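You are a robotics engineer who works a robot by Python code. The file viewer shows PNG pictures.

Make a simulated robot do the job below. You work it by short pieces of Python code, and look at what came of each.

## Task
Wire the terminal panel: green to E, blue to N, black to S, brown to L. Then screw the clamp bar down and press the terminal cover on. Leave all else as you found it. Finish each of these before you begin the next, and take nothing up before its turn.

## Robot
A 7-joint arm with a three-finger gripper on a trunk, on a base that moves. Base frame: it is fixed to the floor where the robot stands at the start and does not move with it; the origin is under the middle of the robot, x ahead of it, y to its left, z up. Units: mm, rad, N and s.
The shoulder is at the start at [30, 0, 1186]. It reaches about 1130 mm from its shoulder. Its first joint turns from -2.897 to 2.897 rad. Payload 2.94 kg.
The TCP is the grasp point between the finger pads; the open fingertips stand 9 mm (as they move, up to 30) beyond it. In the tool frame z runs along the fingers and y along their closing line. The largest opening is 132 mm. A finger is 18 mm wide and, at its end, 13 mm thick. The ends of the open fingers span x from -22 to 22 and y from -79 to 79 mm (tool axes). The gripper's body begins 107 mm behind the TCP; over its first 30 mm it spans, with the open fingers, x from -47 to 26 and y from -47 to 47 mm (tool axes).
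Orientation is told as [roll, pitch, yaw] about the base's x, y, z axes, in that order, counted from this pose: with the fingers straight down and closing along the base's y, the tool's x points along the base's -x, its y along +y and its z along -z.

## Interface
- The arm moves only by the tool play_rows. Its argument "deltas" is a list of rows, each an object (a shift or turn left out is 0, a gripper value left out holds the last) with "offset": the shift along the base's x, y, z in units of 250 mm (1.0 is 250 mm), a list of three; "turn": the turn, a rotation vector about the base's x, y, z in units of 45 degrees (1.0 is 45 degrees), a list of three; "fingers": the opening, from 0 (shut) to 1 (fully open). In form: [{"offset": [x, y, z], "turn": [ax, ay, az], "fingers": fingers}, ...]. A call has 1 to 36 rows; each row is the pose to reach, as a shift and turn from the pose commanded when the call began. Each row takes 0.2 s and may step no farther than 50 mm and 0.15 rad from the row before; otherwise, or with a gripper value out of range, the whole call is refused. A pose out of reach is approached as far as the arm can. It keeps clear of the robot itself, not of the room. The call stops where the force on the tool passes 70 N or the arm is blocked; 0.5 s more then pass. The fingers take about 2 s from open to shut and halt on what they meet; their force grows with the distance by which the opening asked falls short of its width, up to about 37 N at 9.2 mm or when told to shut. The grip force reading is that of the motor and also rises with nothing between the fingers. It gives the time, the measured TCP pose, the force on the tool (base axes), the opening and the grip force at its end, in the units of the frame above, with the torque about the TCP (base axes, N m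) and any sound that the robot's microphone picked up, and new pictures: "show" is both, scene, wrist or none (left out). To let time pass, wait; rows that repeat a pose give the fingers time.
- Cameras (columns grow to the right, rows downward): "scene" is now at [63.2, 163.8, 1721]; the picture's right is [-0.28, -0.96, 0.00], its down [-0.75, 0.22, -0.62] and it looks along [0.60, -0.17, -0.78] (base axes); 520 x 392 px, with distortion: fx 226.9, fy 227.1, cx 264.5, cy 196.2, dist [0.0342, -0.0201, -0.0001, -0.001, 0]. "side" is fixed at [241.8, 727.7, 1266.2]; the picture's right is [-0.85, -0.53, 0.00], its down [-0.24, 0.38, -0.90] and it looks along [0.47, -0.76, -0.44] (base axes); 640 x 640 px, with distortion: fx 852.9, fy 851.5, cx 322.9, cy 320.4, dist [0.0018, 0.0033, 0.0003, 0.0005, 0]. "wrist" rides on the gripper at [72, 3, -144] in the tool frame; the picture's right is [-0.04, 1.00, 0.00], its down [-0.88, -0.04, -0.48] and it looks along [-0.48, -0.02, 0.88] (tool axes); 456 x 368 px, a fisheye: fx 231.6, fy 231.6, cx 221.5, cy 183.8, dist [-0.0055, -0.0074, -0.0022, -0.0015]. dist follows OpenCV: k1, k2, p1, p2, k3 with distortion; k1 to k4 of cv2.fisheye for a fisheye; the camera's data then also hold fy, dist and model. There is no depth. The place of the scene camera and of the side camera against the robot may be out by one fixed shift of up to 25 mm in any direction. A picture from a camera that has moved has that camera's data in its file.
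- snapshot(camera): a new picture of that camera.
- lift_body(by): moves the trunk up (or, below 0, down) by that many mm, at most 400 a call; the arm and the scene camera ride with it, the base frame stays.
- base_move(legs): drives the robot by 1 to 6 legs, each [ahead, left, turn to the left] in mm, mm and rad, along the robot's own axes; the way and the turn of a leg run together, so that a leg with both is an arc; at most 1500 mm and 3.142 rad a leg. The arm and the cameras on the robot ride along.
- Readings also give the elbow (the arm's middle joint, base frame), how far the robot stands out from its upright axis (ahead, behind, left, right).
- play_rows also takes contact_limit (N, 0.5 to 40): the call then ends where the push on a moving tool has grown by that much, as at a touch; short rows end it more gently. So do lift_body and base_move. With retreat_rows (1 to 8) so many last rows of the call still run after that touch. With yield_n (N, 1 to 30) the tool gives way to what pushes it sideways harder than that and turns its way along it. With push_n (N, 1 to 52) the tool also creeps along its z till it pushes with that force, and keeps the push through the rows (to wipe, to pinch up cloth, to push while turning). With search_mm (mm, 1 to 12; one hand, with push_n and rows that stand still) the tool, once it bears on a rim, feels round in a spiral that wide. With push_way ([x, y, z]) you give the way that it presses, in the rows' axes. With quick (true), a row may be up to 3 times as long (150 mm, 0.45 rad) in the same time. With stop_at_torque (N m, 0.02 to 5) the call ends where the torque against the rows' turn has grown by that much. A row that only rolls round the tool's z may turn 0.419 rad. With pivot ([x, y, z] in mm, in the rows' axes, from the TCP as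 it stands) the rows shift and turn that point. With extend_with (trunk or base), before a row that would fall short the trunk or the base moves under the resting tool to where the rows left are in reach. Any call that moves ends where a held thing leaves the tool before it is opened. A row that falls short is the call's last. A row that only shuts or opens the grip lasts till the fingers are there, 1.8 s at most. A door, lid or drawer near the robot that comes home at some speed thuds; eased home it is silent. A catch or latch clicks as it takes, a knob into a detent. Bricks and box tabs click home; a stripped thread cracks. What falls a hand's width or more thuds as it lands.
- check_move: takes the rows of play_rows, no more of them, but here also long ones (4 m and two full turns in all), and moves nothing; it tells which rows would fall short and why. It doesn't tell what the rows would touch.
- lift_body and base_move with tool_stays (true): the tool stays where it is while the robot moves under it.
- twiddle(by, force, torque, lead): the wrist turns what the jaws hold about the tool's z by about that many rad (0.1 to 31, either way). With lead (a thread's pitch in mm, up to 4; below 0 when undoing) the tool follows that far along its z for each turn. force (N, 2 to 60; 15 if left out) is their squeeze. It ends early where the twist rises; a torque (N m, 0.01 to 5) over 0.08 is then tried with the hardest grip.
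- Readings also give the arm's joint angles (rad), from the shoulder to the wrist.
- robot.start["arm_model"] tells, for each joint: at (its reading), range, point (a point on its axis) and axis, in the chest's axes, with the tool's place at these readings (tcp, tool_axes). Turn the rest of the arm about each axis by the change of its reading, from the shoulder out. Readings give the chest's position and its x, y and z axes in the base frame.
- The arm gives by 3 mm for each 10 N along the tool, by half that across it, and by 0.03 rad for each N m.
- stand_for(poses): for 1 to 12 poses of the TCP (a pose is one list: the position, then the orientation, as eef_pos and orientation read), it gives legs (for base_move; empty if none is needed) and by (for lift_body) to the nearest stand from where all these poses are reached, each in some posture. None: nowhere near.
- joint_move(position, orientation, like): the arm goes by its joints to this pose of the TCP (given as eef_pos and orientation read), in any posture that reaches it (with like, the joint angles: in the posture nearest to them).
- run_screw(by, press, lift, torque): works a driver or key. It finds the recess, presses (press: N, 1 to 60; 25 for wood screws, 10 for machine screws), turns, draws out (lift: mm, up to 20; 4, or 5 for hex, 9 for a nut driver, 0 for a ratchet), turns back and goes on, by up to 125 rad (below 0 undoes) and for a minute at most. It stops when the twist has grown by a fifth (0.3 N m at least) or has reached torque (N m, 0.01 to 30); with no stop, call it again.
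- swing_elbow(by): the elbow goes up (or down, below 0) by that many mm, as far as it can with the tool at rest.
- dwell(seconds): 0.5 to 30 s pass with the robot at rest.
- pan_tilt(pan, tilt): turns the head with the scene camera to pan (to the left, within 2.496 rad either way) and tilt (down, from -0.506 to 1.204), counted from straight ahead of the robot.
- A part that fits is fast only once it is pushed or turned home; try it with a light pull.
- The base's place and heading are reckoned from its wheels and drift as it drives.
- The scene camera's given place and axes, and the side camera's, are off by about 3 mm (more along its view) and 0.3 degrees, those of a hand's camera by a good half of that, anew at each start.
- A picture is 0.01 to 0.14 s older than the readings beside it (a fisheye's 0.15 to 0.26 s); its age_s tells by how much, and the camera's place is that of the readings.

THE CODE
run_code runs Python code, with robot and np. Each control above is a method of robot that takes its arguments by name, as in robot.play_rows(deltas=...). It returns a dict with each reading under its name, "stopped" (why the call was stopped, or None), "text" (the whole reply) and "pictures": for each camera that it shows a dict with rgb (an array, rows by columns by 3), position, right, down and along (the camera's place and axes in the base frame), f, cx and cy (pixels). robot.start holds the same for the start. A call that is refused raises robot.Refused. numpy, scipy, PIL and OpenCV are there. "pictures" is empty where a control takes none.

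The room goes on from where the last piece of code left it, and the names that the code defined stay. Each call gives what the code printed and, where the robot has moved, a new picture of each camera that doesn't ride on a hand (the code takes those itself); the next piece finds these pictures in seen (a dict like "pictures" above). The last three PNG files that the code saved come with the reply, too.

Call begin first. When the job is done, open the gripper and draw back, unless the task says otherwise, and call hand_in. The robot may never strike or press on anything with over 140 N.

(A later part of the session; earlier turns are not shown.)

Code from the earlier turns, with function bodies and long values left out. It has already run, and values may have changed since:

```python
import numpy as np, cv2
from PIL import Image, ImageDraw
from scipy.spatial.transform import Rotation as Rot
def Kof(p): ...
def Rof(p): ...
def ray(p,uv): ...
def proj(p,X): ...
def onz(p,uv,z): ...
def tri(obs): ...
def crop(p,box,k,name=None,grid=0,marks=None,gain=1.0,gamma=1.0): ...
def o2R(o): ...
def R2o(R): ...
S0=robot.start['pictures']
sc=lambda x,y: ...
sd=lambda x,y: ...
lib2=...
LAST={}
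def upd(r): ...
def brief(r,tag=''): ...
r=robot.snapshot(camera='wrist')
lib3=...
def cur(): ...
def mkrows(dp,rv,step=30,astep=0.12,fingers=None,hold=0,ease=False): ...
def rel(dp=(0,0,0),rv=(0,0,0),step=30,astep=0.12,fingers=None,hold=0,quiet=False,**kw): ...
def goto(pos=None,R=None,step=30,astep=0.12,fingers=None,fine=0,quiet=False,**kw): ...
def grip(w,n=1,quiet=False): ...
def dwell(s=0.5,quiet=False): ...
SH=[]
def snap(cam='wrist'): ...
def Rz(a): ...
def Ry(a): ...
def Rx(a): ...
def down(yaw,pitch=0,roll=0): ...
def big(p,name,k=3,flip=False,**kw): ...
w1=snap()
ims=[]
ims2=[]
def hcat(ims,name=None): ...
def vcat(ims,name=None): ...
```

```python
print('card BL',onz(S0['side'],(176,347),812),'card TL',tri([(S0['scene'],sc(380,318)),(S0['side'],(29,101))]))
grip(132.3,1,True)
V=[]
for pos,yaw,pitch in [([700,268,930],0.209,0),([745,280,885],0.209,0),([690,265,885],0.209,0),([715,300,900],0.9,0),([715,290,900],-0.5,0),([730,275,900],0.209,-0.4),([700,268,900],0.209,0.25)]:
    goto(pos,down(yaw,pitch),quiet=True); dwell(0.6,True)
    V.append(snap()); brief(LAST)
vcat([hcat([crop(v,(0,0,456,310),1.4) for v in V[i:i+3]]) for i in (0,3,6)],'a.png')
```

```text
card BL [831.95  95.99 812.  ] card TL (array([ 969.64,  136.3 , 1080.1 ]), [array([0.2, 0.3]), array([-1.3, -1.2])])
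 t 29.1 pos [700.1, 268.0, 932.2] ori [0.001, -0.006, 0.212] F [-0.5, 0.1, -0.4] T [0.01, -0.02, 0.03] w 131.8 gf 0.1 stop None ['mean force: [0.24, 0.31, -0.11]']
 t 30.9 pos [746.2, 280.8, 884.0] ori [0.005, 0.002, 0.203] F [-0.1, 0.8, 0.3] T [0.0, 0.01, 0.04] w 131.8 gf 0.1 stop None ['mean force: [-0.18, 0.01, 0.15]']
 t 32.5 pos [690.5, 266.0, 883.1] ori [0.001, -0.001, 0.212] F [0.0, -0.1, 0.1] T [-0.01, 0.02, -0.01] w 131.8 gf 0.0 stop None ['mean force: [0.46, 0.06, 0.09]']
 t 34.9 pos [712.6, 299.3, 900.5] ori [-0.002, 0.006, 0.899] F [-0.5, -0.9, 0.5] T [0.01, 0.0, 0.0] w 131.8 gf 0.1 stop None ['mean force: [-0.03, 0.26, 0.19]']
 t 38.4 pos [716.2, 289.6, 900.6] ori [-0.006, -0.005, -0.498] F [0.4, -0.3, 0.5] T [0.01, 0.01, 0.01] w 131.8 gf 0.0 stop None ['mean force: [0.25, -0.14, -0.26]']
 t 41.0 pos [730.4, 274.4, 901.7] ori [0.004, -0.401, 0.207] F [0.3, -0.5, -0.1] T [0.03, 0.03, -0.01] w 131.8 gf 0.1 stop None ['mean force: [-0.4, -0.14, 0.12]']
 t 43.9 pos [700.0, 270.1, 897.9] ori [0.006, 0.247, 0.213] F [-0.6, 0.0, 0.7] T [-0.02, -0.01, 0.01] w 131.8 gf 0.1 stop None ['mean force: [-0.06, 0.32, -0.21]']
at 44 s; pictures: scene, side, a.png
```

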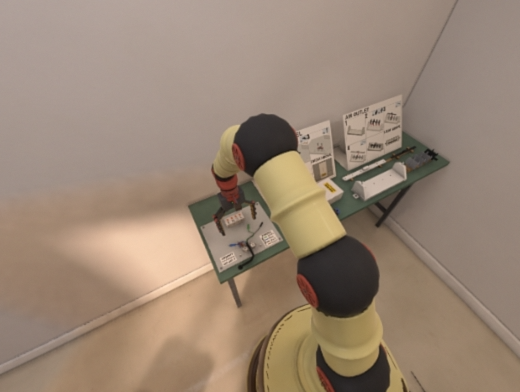

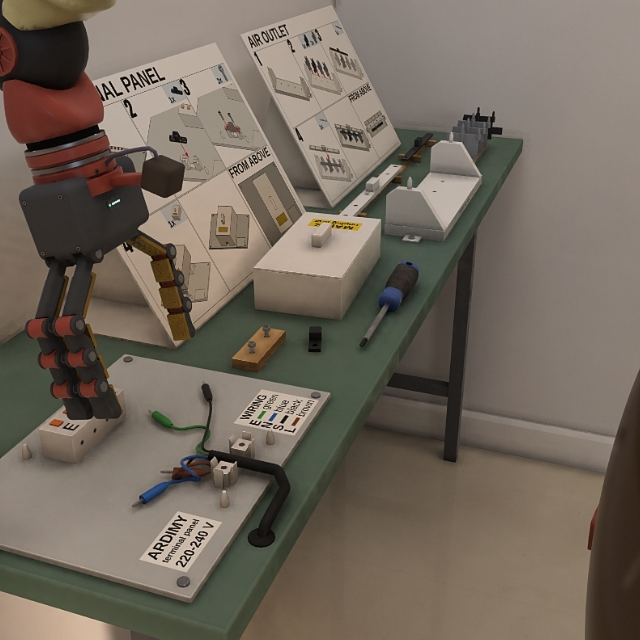

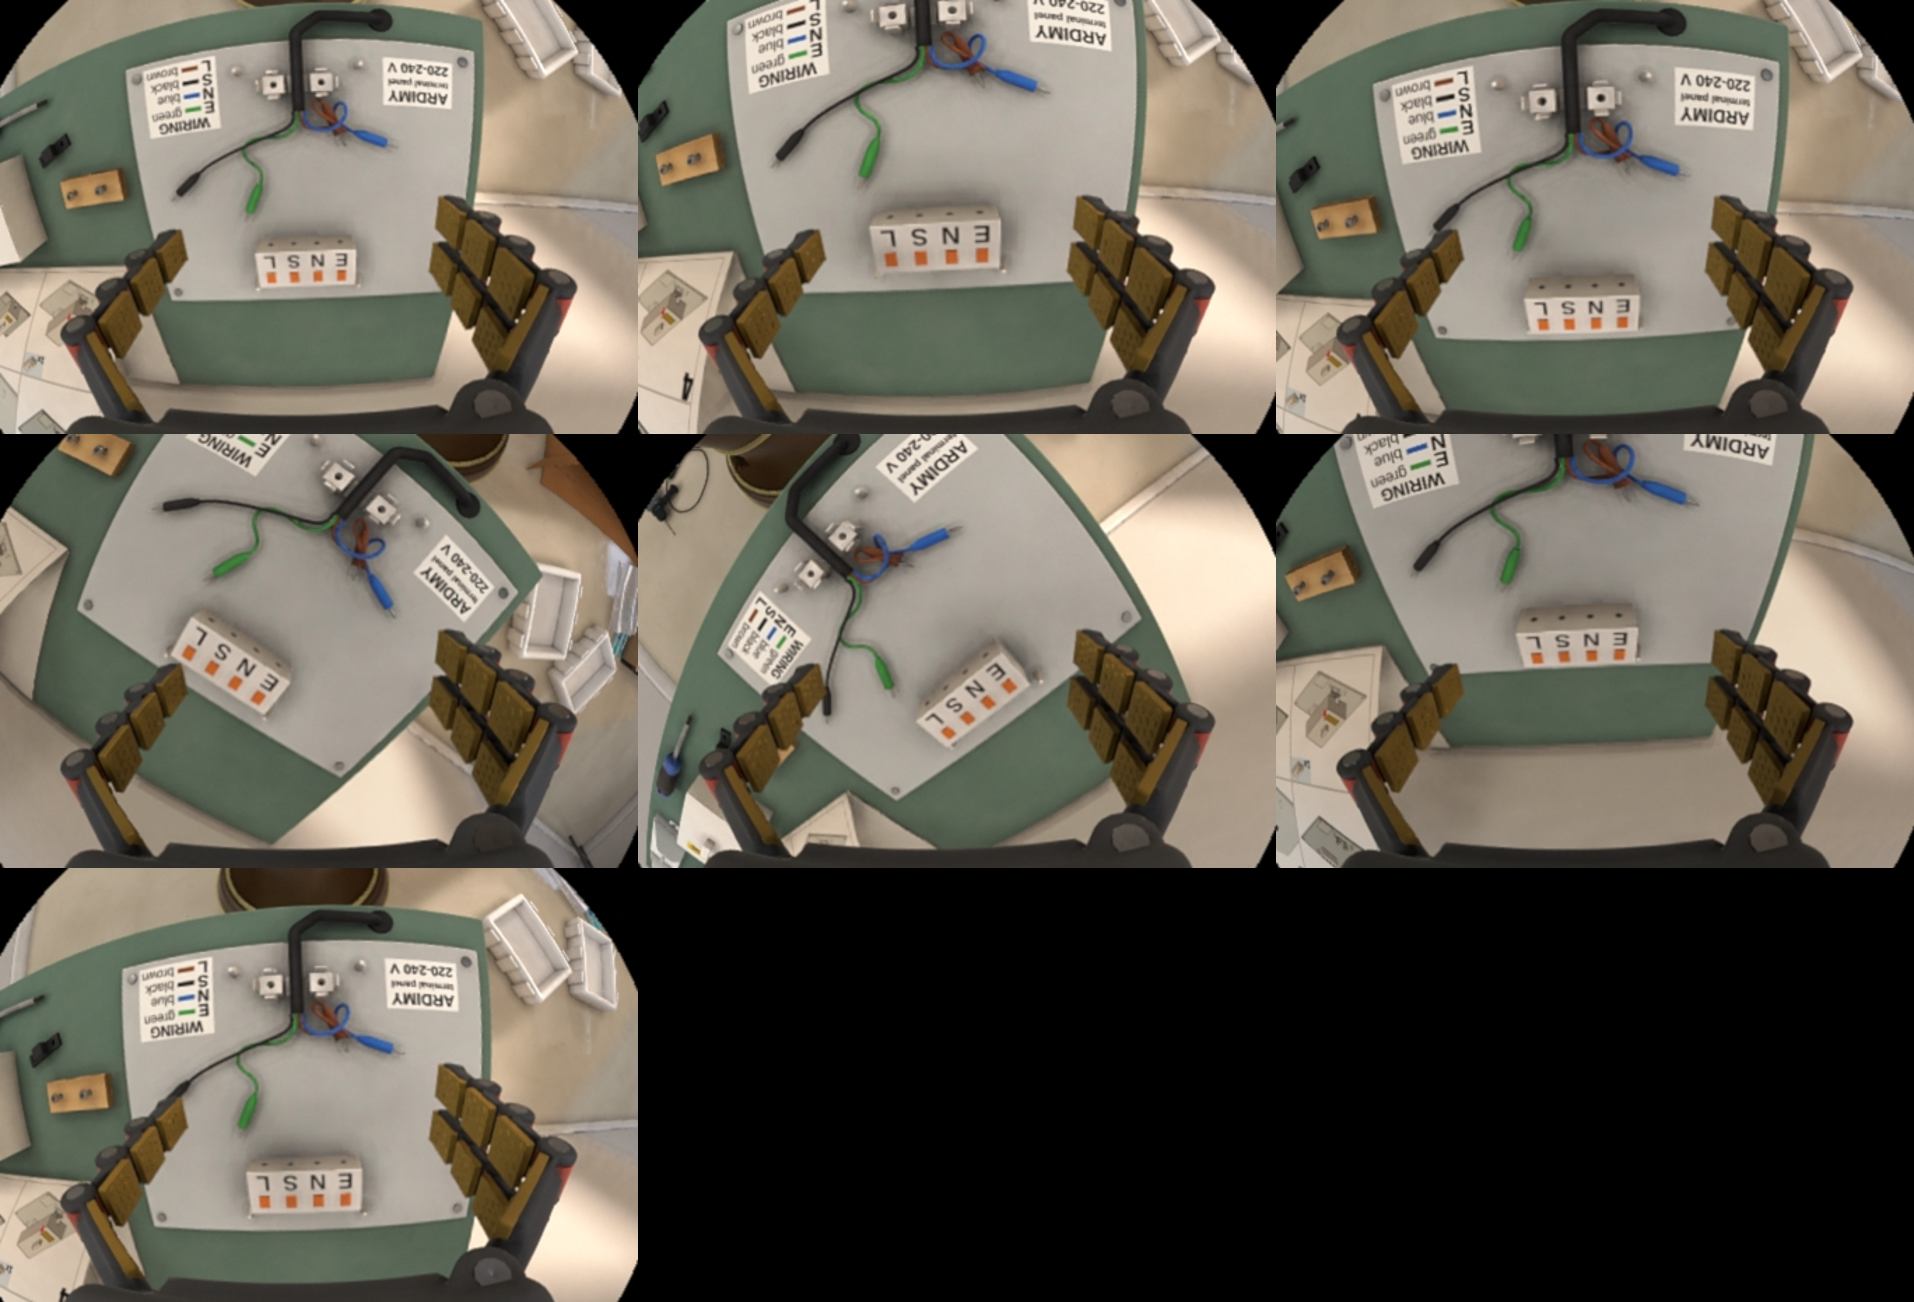

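```python
f3=lambda x,y:(x/3-.5,y/3-.5)
init={'sNL':(f3(962,186),sd(733,1005)),'sNR':(f3(348,213),sd(1262,258)),'sFR':(f3(422,616),sd(511,117)),
'bE':(f3(733,584),sd(226,370)),'bN':(f3(690,585),sd(279,324)),'bS':(f3(647,587),sd(329,281)),'bL':(f3(603,588),sd(379,239)),
'hE':(f3(731,522),sd(328,449)),'hN':(f3(688,524),sd(379,402)),'hS':(f3(645,525),sd(429,357)),'hL':(f3(601,527),sd(476,312)),
'pL':(f3(698,231),sd(896,550)),'pR':(f3(610,235),sd(967,458)),
'cg':(f3(458,274),sd(1045,339)),'cb':(f3(455,250),sd(1091,349)),'ck':(f3(453,224),sd(1137,357)),'cr':(f3(451,199),sd(1184,367))}
LM={}
for k,(a,b) in init.items():
    X,res=tri([(w1,a),(S0['side'],b)]); LM[k]=onz(w1,a,X[2]); print(k,LM[k],res)
LM['sFL']=onz(w1,f3(922,600),LM['sNL'][2])
def blob(p,uv,kind,rad,search=4):
    a=p['rgb'].astype(float); H,W=a.shape[:2]
    u,v=uv
    m=int(rad*1.8+search+3)
    if not(m<=u<W-m and m<=v<H-m):
        m2=int(rad*1.5+1)
        if not(m2<=u<W-m2 and m2<=v<H-m2): return None
    g=a.mean(2)
    if kind=='orange': s=a[...,0]-a[...,2]
    elif kind=='green': s=a[...,1]-a[...,0]
    elif kind=='blue': s=a[...,2]-a[...,0]
    else: s=-g
    yy,xx=np.mgrid[:H,:W]
    ss=cv2.GaussianBlur(s,(0,0),max(0.7,rad*0.6))-cv2.GaussianBlur(s,(0,0),max(1.5,rad*1.5))
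    msk=np.hypot(xx-u,yy-v)<=search
    i=np.argmax(np.where(msk,ss,-1e9)); v,u=np.unravel_index(i,s.shape); u=float(u);v=float(v)
    for it in range(4):
        d=np.hypot(xx-u,yy-v); inn=d<=rad*1.3+1; ring=(d>rad*1.2+.7)&(d<=rad*1.3+2)
        bg=np.median(s[ring]); pk=s[d<=max(1,rad*.6)].max()
        if pk-bg<12: return None
        wt=np.clip((s-bg)/(pk-bg)-0.3,0,0.5)*inn
        u=(wt*xx).sum()/wt.sum(); v=(wt*yy).sum()/wt.sum()
    return np.array([u,v])
KIND={'s':('dark',4.),'b':('orange',4.5),'h':('dark',1.7),'p':('dark',2.2),'cg':('green',6),'cb':('blue',6),'cr':('orange',6)}
def detect(p,LM,search=4,names=None):
    out={}
    for k,X in LM.items():
        if names and k not in names: continue
        kd=KIND.get(k) or KIND.get(k[0])
        if kd is None: continue
        uv=proj(p,X); rad=kd[1]*p['f']/np.linalg.norm(X-p['position'])
        q=blob(p,uv,kd[0],rad,search)
        if q is not None: out[k]=q
    return out
VV=[w1]+V
OB=[detect(v,LM,4) for v in VV]
OBS=detect(S0['side'],LM,5)
vcat([hcat([crop(v,(70,0,400,260),2,marks=list(o.values())) for v,o in zip(VV[i:i+3],OB[i:i+3])]) for i in (0,3,6)],'a.png')
crop(S0['side'],(0,330,360,640),4,'b.png',marks=list(OBS.values()))
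```

```text
sNL [568.38 370.41 817.09] [array([2.3, 5.1]), array([10.3,  0.5])]
sNR [623.66 112.84 828.7 ] [array([2.4, 2.7]), array([ 4.8, -1.6])]
sFR [828.52 151.83 819.24] [array([1.9, 5. ]), array([7.8, 2.9])]
bE [764.15 304.91 845.77] [array([1.9, 5.9]), array([8.9, 4.3])]
bN [767.77 285.68 846.14] [array([2., 6.]), array([8.9, 4.2])]
bS [772.14 266.65 846.2 ] [array([2. , 5.9]), array([8.7, 3.9])]
bL [776.13 246.97 846.25] [array([2. , 5.9]), array([8.6, 3.7])]
hE [740.27 299.89 831.6 ] [array([2.1, 5.8]), array([9.2, 3.5])]
hN [744.59 280.75 831.75] [array([2.1, 5.7]), array([8.9, 3.3])]
hS [748.28 261.55 832.09] [array([2.2, 5.7]), array([8.7, 3. ])]
hL [752.5  241.88 832.5 ] [array([2.2, 5.7]), array([8.6, 2.8])]
pL [616.27 261.37 833.19] [array([2.7, 5. ]), array([ 8.2, -0.2])]
pR [623.45 227.66 834.75] [array([2.8, 4.7]), array([ 7.6, -0.5])]
cg [648.01 164.95 824.06] [array([2.9, 4.1]), array([ 6.9, -1. ])]
cb [637.76 162.33 823.45] [array([2.7, 3.7]), array([ 6.3, -1.1])]
ck [626.51 160.39 824.2 ] [array([2.6, 3.5]), array([ 6. , -1.3])]
cr [615.78 158.11 823.92] [array([2.5, 3.2]), array([ 5.5, -1.4])]
at 44 s; pictures: a.png, b.png
```

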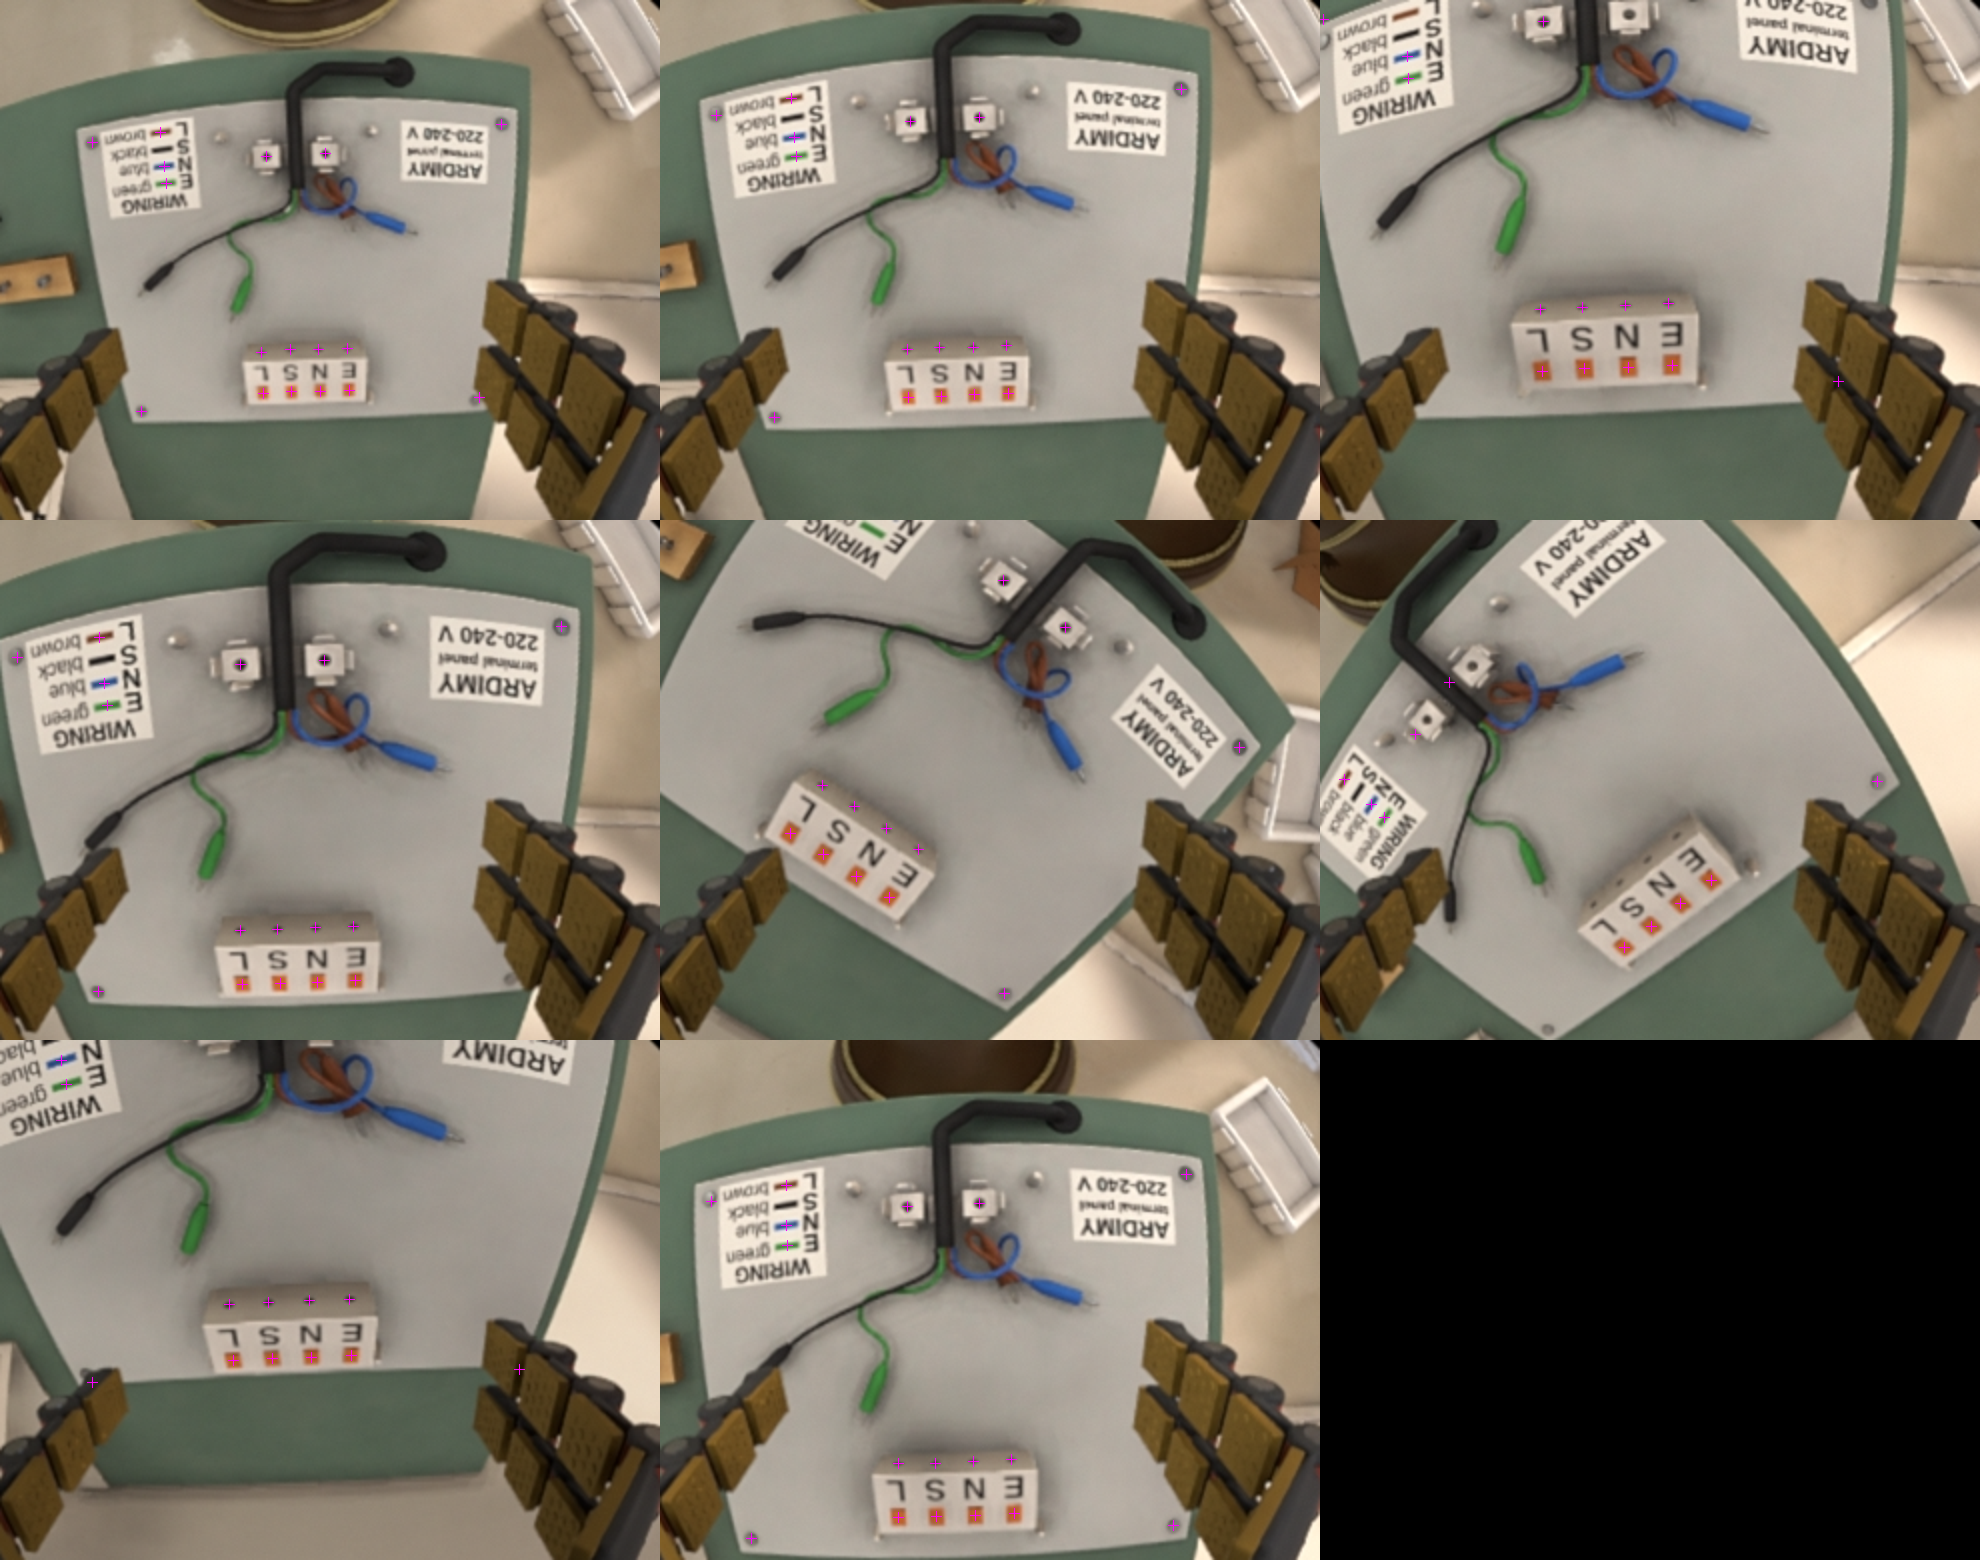

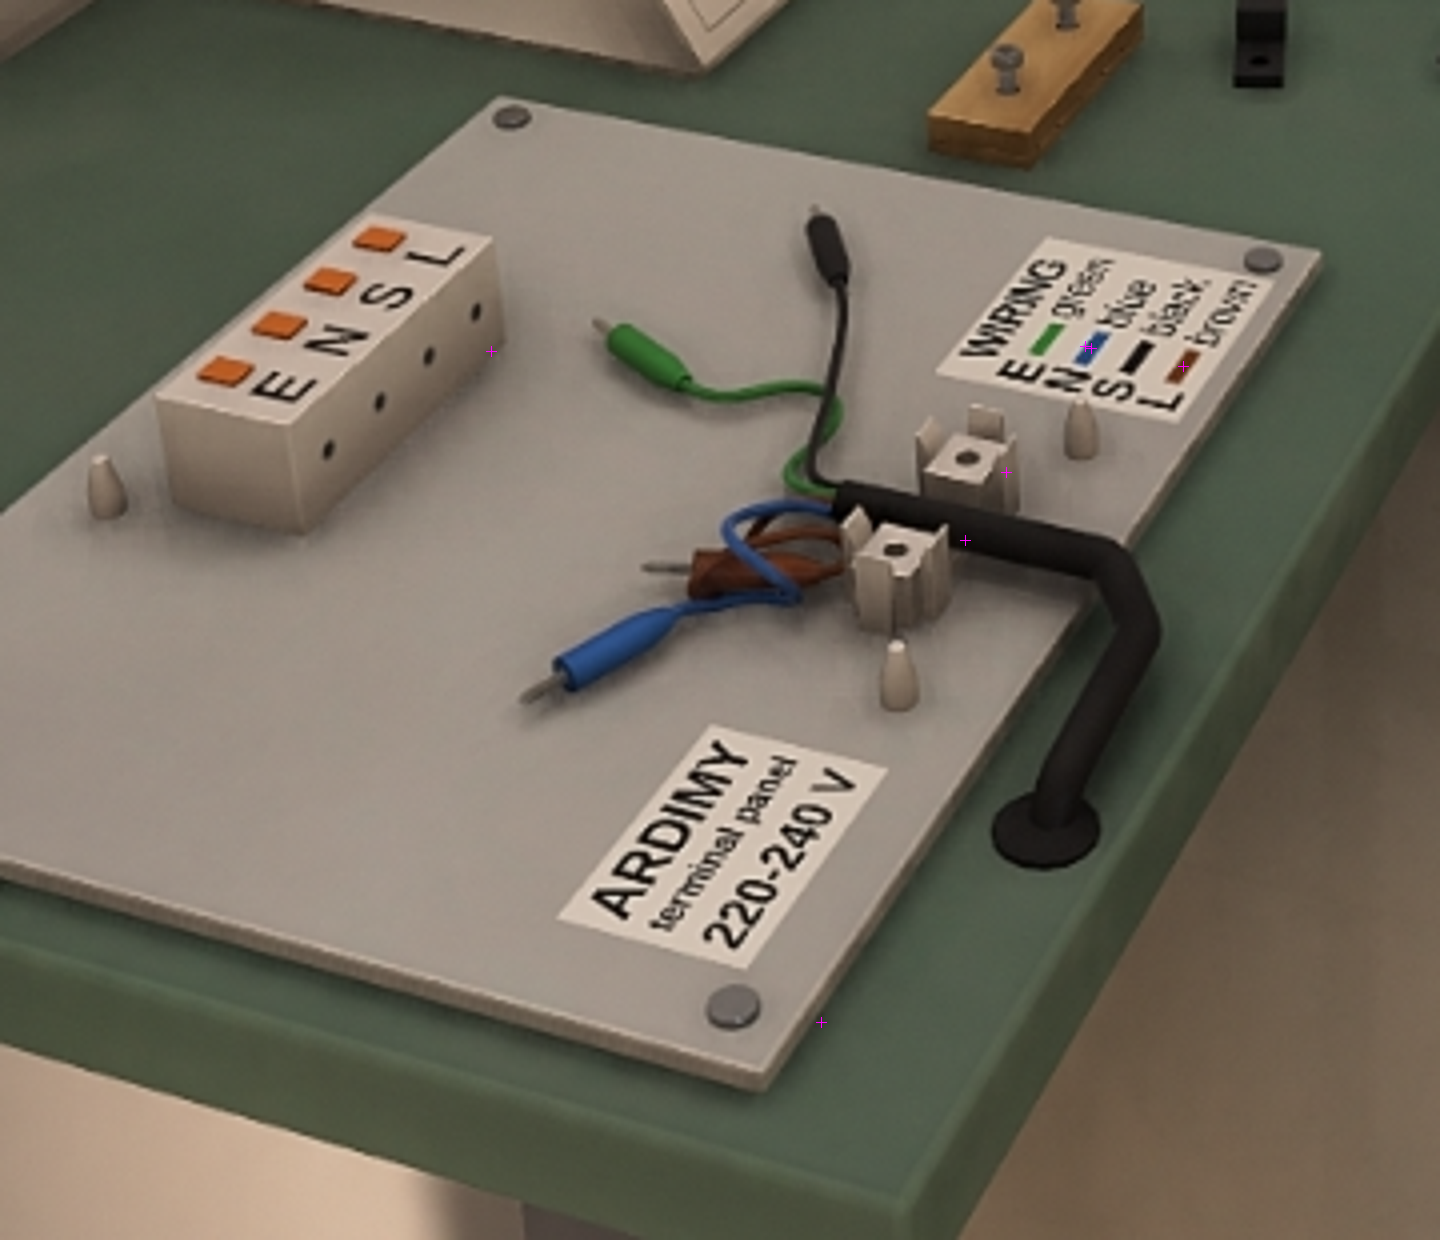

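```python
from scipy.optimize import least_squares
OBS={}
for k,(a,b) in init.items():
    kd=KIND.get(k) or KIND.get(k[0])
    if kd is None: continue
    q=blob(S0['side'],b,kd[0],kd[1]*1.1,2); OBS[k]=q if q is not None and np.linalg.norm(q-b)<1.2 else np.array(b)
LM.pop('ck',None)
def setpose(p,pos,R):
    q=dict(p); q['position']=np.array(pos); q['right'],q['down'],q['along']=R[:,0],R[:,1],R[:,2]; return q
# nominal hand-eye
he=[(v['tcp'][1].T@(v['position']-v['tcp'][0]), v['tcp'][1].T@Rof(v)) for v in VV]
print(np.array([h[0] for h in he]))
HE0t=np.mean([h[0] for h in he],0); HE0R=Rot.from_matrix([h[1] for h in he]).mean().as_matrix()
def tcp_of(v): # tool pose implied by the picture's camera data
    R=Rof(v)@HE0R.T; return v['position']-R@HE0t,R
rv=lambda x:Rot.from_rotvec(x).as_matrix()
def BA(VV,OB,LM,OBS,sp=1.0,sr=0.003):
    names=list(LM); n=len(names); m=len(VV)
    x0=np.r_[np.ravel([LM[k] for k in names]),np.zeros(12+6*m)]
    T=[tcp_of(v) for v in VV]
    def un(x):
        L=dict(zip(names,x[:3*n].reshape(-1,3))); h=x[3*n:3*n+6]; s=x[3*n+6:3*n+12]; d=x[3*n+12:].reshape(-1,6)
        cams=[]
        for v,(p,R),e in zip(VV,T,d):
            R2=rv(e[3:]*1e-3)@R; cams.append(setpose(v,p+e[:3]+R2@(HE0t+h[:3]),R2@rv(h[3:]*1e-3)@HE0R))
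        sd_=setpose(S0['side'],S0['side']['position']+s[:3],rv(s[3:]*1e-3)@Rof(S0['side']))
        return L,h,s,d,cams,sd_
    def res(x):
        L,h,s,d,cams,sd_=un(x); r=[]
        for c,o in zip(cams+[sd_],OB+[OBS]):
            ks=[k for k in o if k in L]
            r.append(((proj(c,[L[k] for k in ks])-np.array([o[k] for k in ks]))/0.25).ravel())
        r+= [h[:3]/2,h[3:]/3.5,s[:3]/20,s[3:]/6,(d[:,:3]/sp).ravel(),(d[:,3:]/(sr*1e3)).ravel()]
        return np.concatenate(r)
    f=least_squares(res,x0,loss='soft_l1',f_scale=2)
    return un(f.x)
for it in range(3):
    L,h,s,d,cams,SIDE=BA(VV,OB,LM,OBS)
    LM=L
    OB=[]
    for c in cams:
        o=detect(c,LM,2); o={k:q for k,q in o.items() if np.linalg.norm(q-proj(c,LM[k]))<(1.5 if it==0 else 0.8)}; OB.append(o)
print('h',h,'s',s);print(d)
for c,o in zip(cams+[SIDE],OB+[OBS]):
    e=np.array([proj(c,LM[k])-o[k] for k in o if k in LM]); print(len(o),np.sqrt((e**2).mean()))
for k in LM: print(k,LM[k])
```

```text
[[  73.35    3.27 -143.08]
 [  71.63    3.16 -143.63]
 [  73.23    3.48 -143.04]
 [  72.53    3.72 -144.67]
 [  73.22    2.35 -143.37]
 [  73.42    4.24 -144.2 ]
 [  74.49    5.05 -142.03]
 [  72.48    4.08 -143.41]]
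h [-2.59  0.79  1.7   0.35 -0.87 -0.59] s [-12.09  -4.13  -5.13   8.09   2.37   1.19]
[[-0.05  0.7   0.37  2.12  0.79 -0.87]
 [ 0.14  0.54 -0.   -0.15  0.12  0.53]
 [ 0.2   0.62 -0.61  0.83 -0.9   0.36]
 [-1.23 -0.05 -0.53 -0.12  0.1  -0.43]
 [ 0.12  0.21  0.2  -0.68 -0.94 -0.29]
 [ 0.43 -0.45 -0.43 -0.8  -0.75 -0.32]
 [ 0.71 -0.74  0.72 -1.76  0.23  0.71]
 [-0.42 -0.86  0.28 -0.49  0.63  0.12]]
16 0.12290901665105078
16 0.0709544130822845
12 0.07202543536546067
16 0.06479420314589013
13 0.06722114922775754
16 0.11187005573032441
10 0.07504938715967747
17 0.13468313620833444
16 0.47974861947770364
sNL [569.39 377.43 805.81]
sNR [628.24 104.68 803.26]
sFR [841.74 150.02 804.24]
bE [771.84 309.47 836.39]
bN [776.24 289.66 836.24]
bS [780.3  269.8  836.28]
bL [784.82 250.04 836.07]
hE [747.83 304.17 820.57]
hN [752.19 284.39 820.47]
hS [756.47 264.5  820.29]
hL [760.68 244.8  820.32]
pL [619.22 264.43 818.49]
pR [626.83 228.88 818.43]
cg [653.31 162.28 804.03]
cb [641.64 159.93 804.19]
cr [618.35 154.94 804.27]
sFL [783.15 423.59 803.86]
at 44 s; pictures: none, as the robot has not moved
```

```python
YAW=0.212; C0=np.array([705.6,263.9,0.])
def P(a,b,z): return C0+Rz(YAW)@np.array([a,b,0.])+np.array([0,0,z])
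def toP(X): 
    X=np.array(X,float); return (X-C0)@Rz(YAW)
V2=[]
for pos,yaw,pitch in [(P(0,140,910),YAW,0),(P(0,0,1060),YAW,0),(P(-110,0,900),YAW,0),(P(-20,-140,900),YAW,0),(P(-20,-225,900),YAW,0),(P(-40,-360,940),YAW,0)]:
    goto(pos,down(yaw,pitch),quiet=True); dwell(0.6,True)
    V2.append(snap()); brief(LAST)
vcat([hcat([crop(v,(0,0,456,310),1.4) for v in V2[i:i+3]]) for i in (0,3)],'a.png')
crop(V2[4],(80,0,380,260),5,'b.png');crop(V2[5],(40,0,400,290),4,'c.png')
```

```text
t 49.9 pos [677.0, 402.3, 910.5] ori [-0.003, 0.009, 0.21] F [0.8, -0.5, -0.1] T [0.0, 0.01, 0.02] w 131.8 gf 0.1 stop None ['mean force: [0.22, 0.5, -0.2]']
 t 52.5 pos [707.3, 259.0, 1060.0] ori [-0.004, -0.002, 0.208] F [0.5, -1.0, 0.6] T [-0.01, 0.0, 0.0] w 131.8 gf 0.1 stop None ['mean force: [0.03, 0.05, 0.21]']
 t 55.8 pos [594.4, 242.9, 899.9] ori [0.003, -0.004, 0.211] F [-0.1, -0.5, 0.0] T [0.01, 0.01, -0.02] w 131.8 gf 0.0 stop None ['mean force: [-0.05, -0.37, 0.26]']
 t 58.3 pos [716.8, 125.6, 900.0] ori [0.0, 0.004, 0.213] F [0.6, -0.4, 0.0] T [0.01, 0.01, -0.01] w 131.8 gf 0.0 stop None ['mean force: [-0.17, 0.14, -0.04]']
 t 60.5 pos [733.0, 38.9, 901.4] ori [0.002, -0.002, 0.209] F [-0.7, 0.2, 0.5] T [0.01, -0.04, -0.01] w 131.8 gf 0.0 stop None ['mean force: [0.0, -0.08, 0.12]']
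 t 62.8 pos [742.0, -97.9, 941.0] ori [0.003, -0.002, 0.209] F [-0.6, 0.1, -0.5] T [-0.04, 0.0, 0.04] w 131.8 gf 0.1 stop None ['mean force: [-0.1, -0.24, -0.11]']
at 63 s; pictures: scene, side, a.png, b.png, c.png
```

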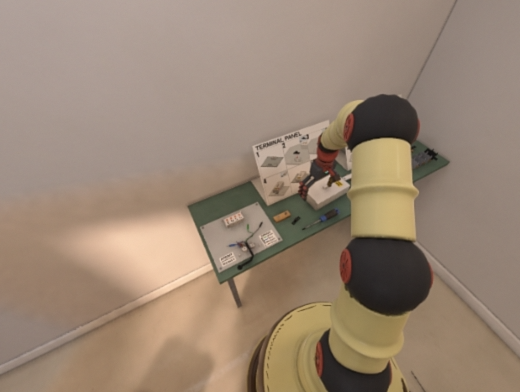

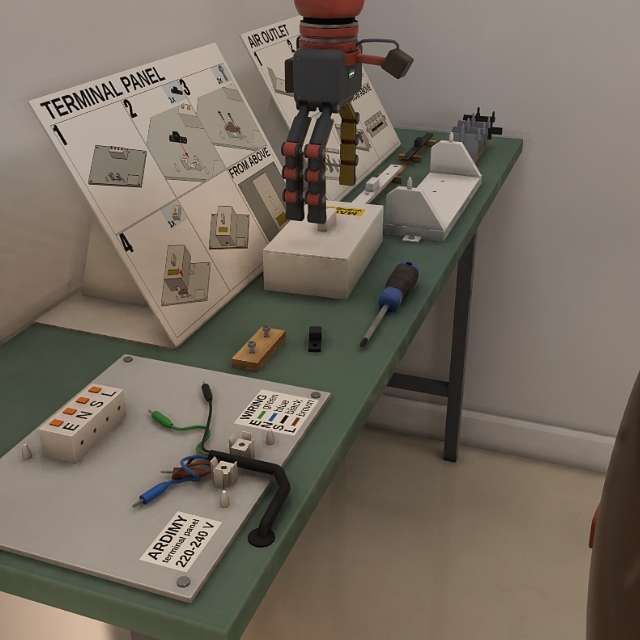

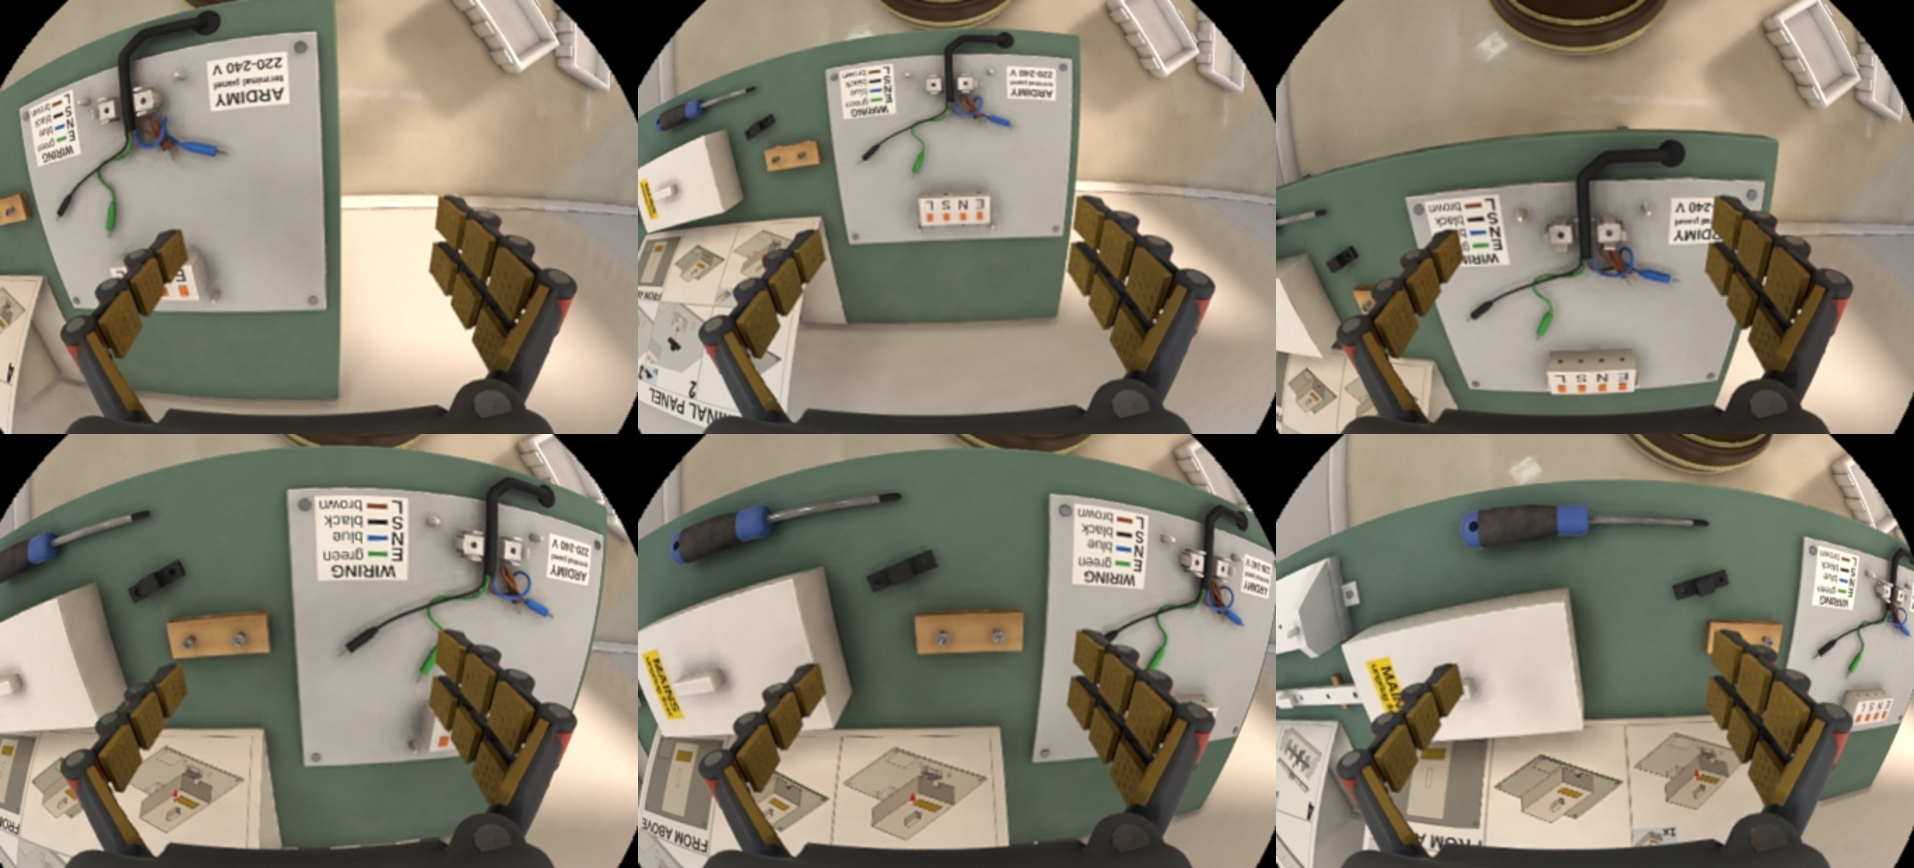

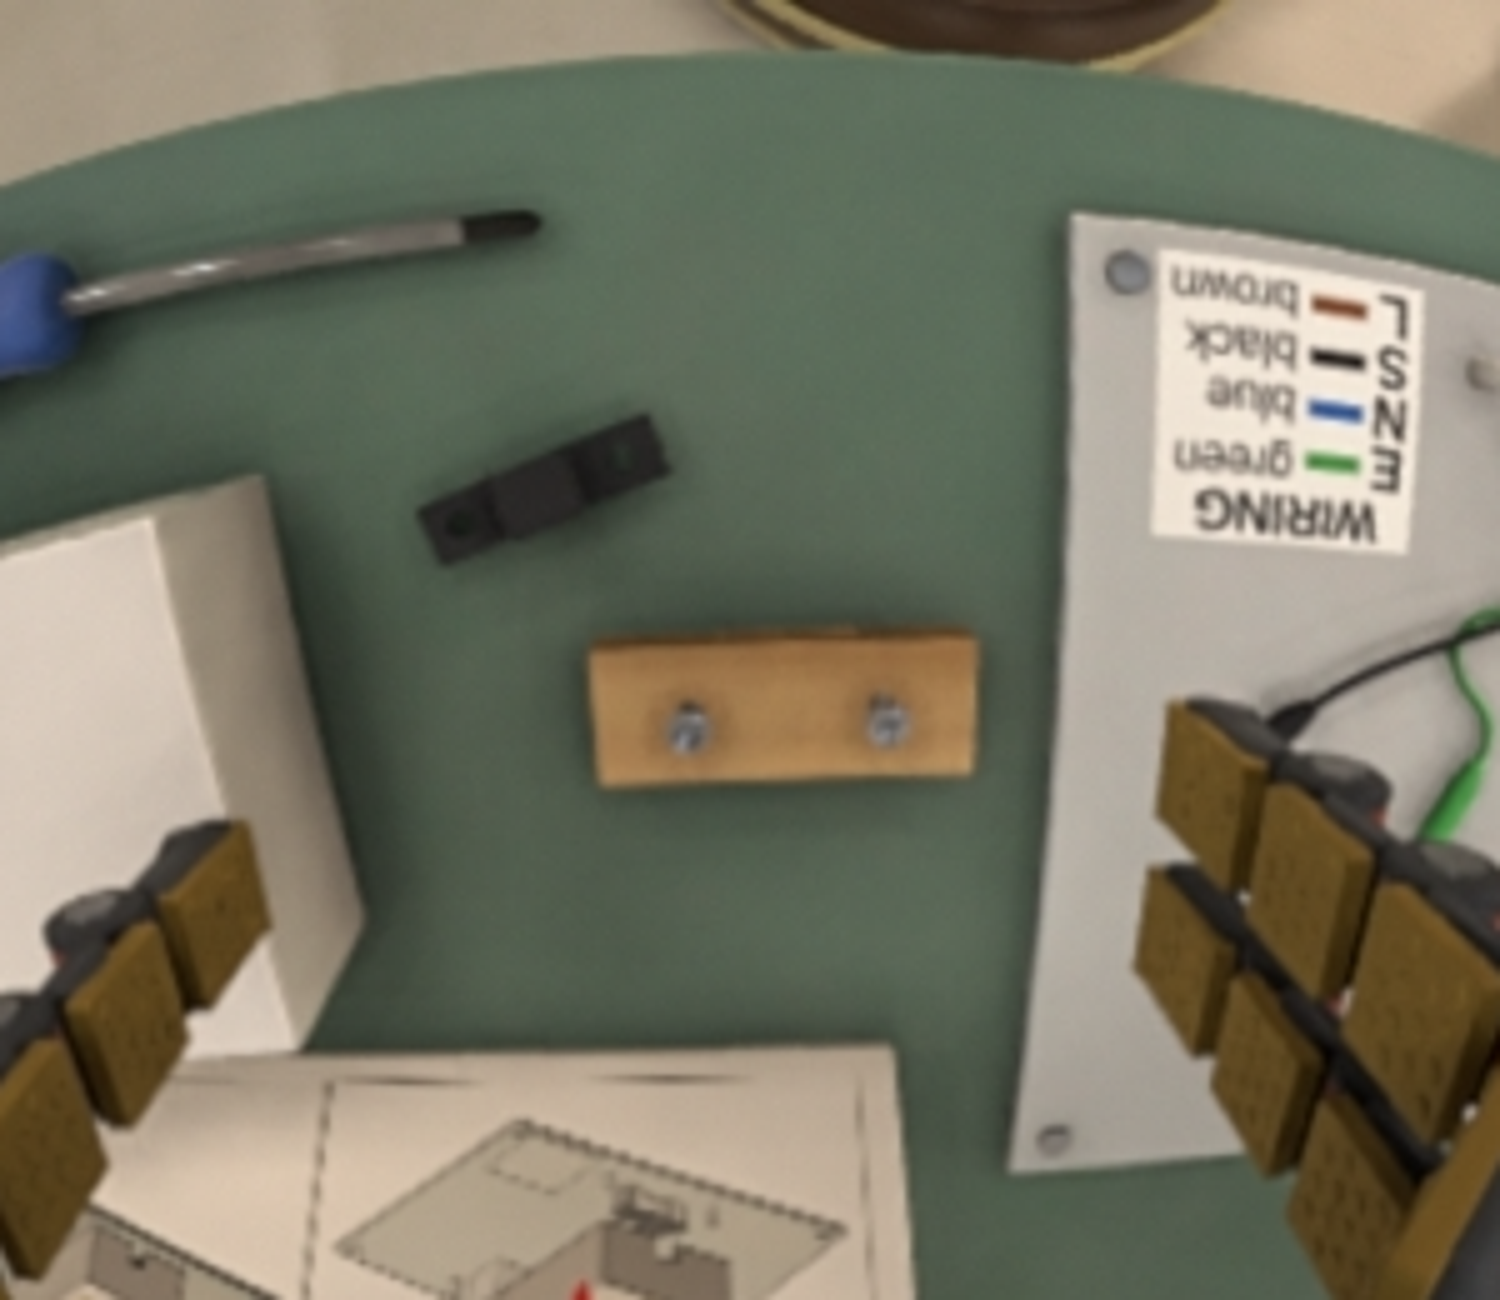

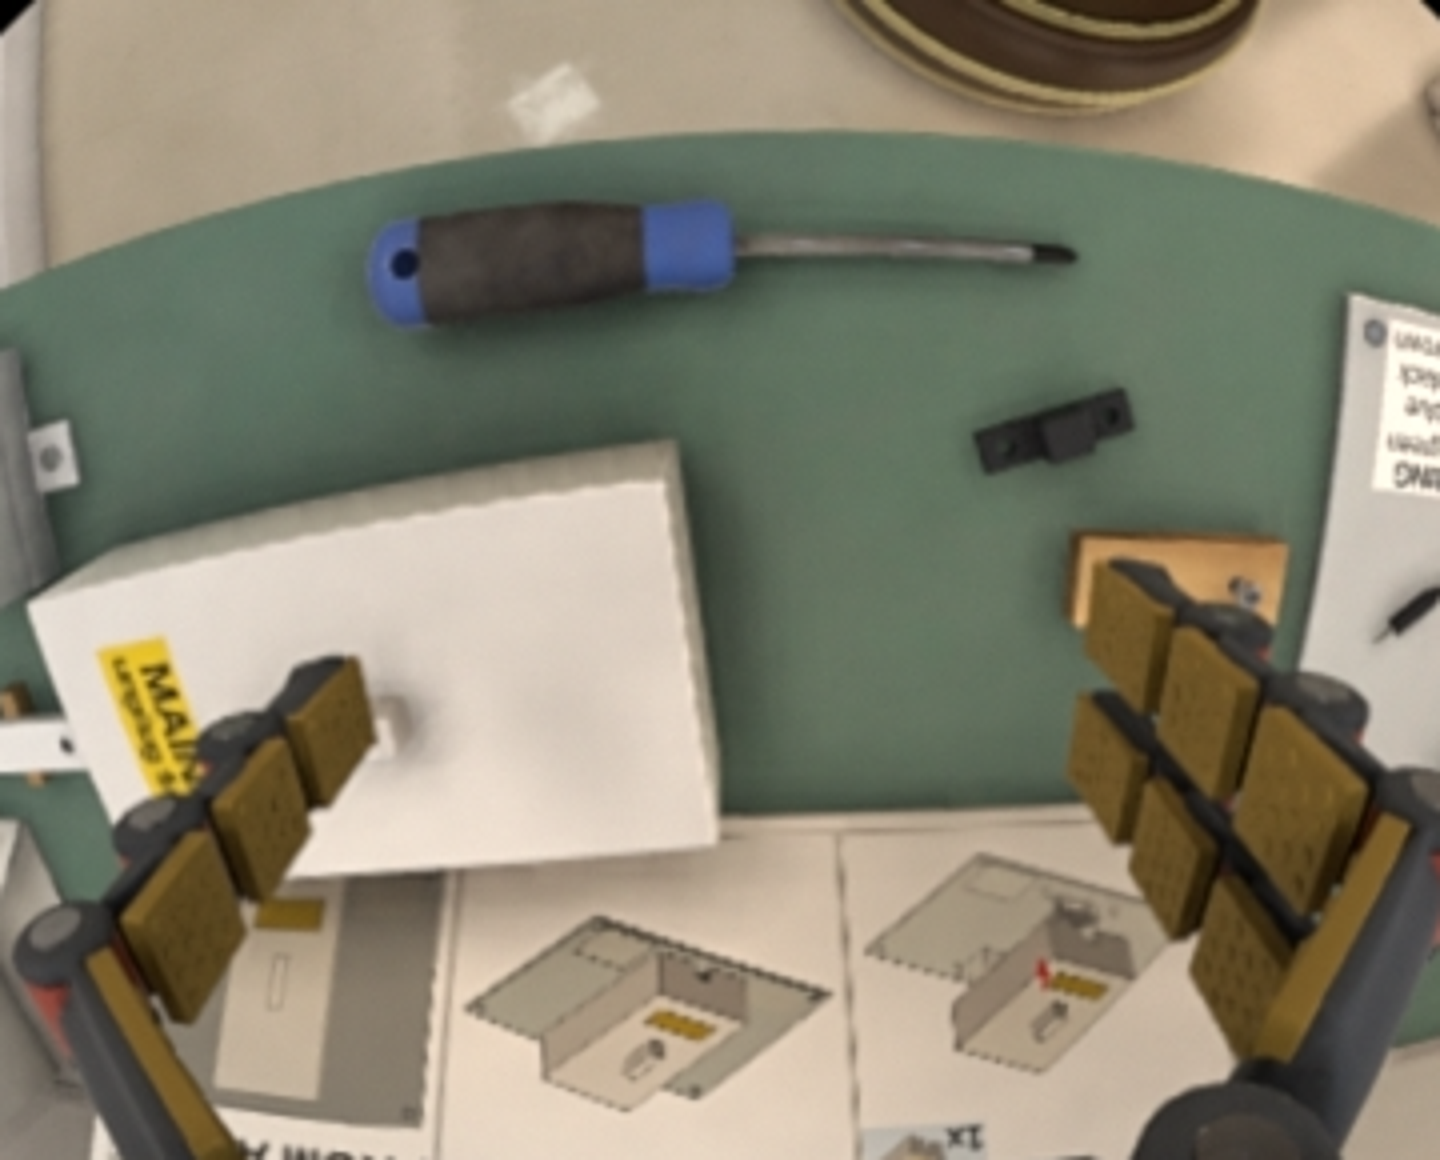

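```python
s1=snap('side')
hcat([crop(S0['side'],(230,130,430,340),4.5,grid=20),crop(s1,(230,130,430,340),4.5,grid=20)],'a.png')
def ortho(p,z,abox,k=2,name=None,grid=20):
    a0,a1,b0,b1=abox
    A,B=np.meshgrid(np.arange(a1,a0,-1/k),np.arange(b1,b0,-1/k),indexing='ij')
    X=C0+np.c_[A.ravel(),B.ravel(),np.full(A.size,z)]@Rz(YAW).T
    uv=proj(p,X).astype(np.float32).reshape(A.shape+(2,))
    im=Image.fromarray(cv2.remap(p['rgb'],uv[...,0],uv[...,1],cv2.INTER_CUBIC)); d=ImageDraw.Draw(im)
    if grid:
        for a in range(int(np.ceil(a0/grid))*grid,int(a1)+1,grid):
            d.text((2,(a1-a)*k-5),str(a),fill=(255,255,0))
            for b in range(int(np.ceil(b0/grid))*grid,int(b1)+1,grid):
                x,y=(b1-b)*k,(a1-a)*k; d.ellipse([x-1,y-1,x+1,y+1],fill=(255,255,0))
        for b in range(int(np.ceil(b0/grid))*grid,int(b1)+1,grid): d.text(((b1-b)*k-8,2),str(b),fill=(255,255,0))
    if name: im.save(name)
    return im
vcat([hcat([ortho(v,798,(-160,160,-560,-140),2,grid=40) for v in vs]) for vs in ([V2[1],V2[3]],[V2[4],V2[5]])],'b.png')
p,R=cur(); print(proj(SIDE,[p+R@np.array(q) for q in [(0,-72,9),(13,72,9),(-13,72,9)]]))
```

```text
[[344.76 182.44]
 [314.11 220.67]
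 [292.4  217.92]]
at 66 s; pictures: a.png, b.png
```

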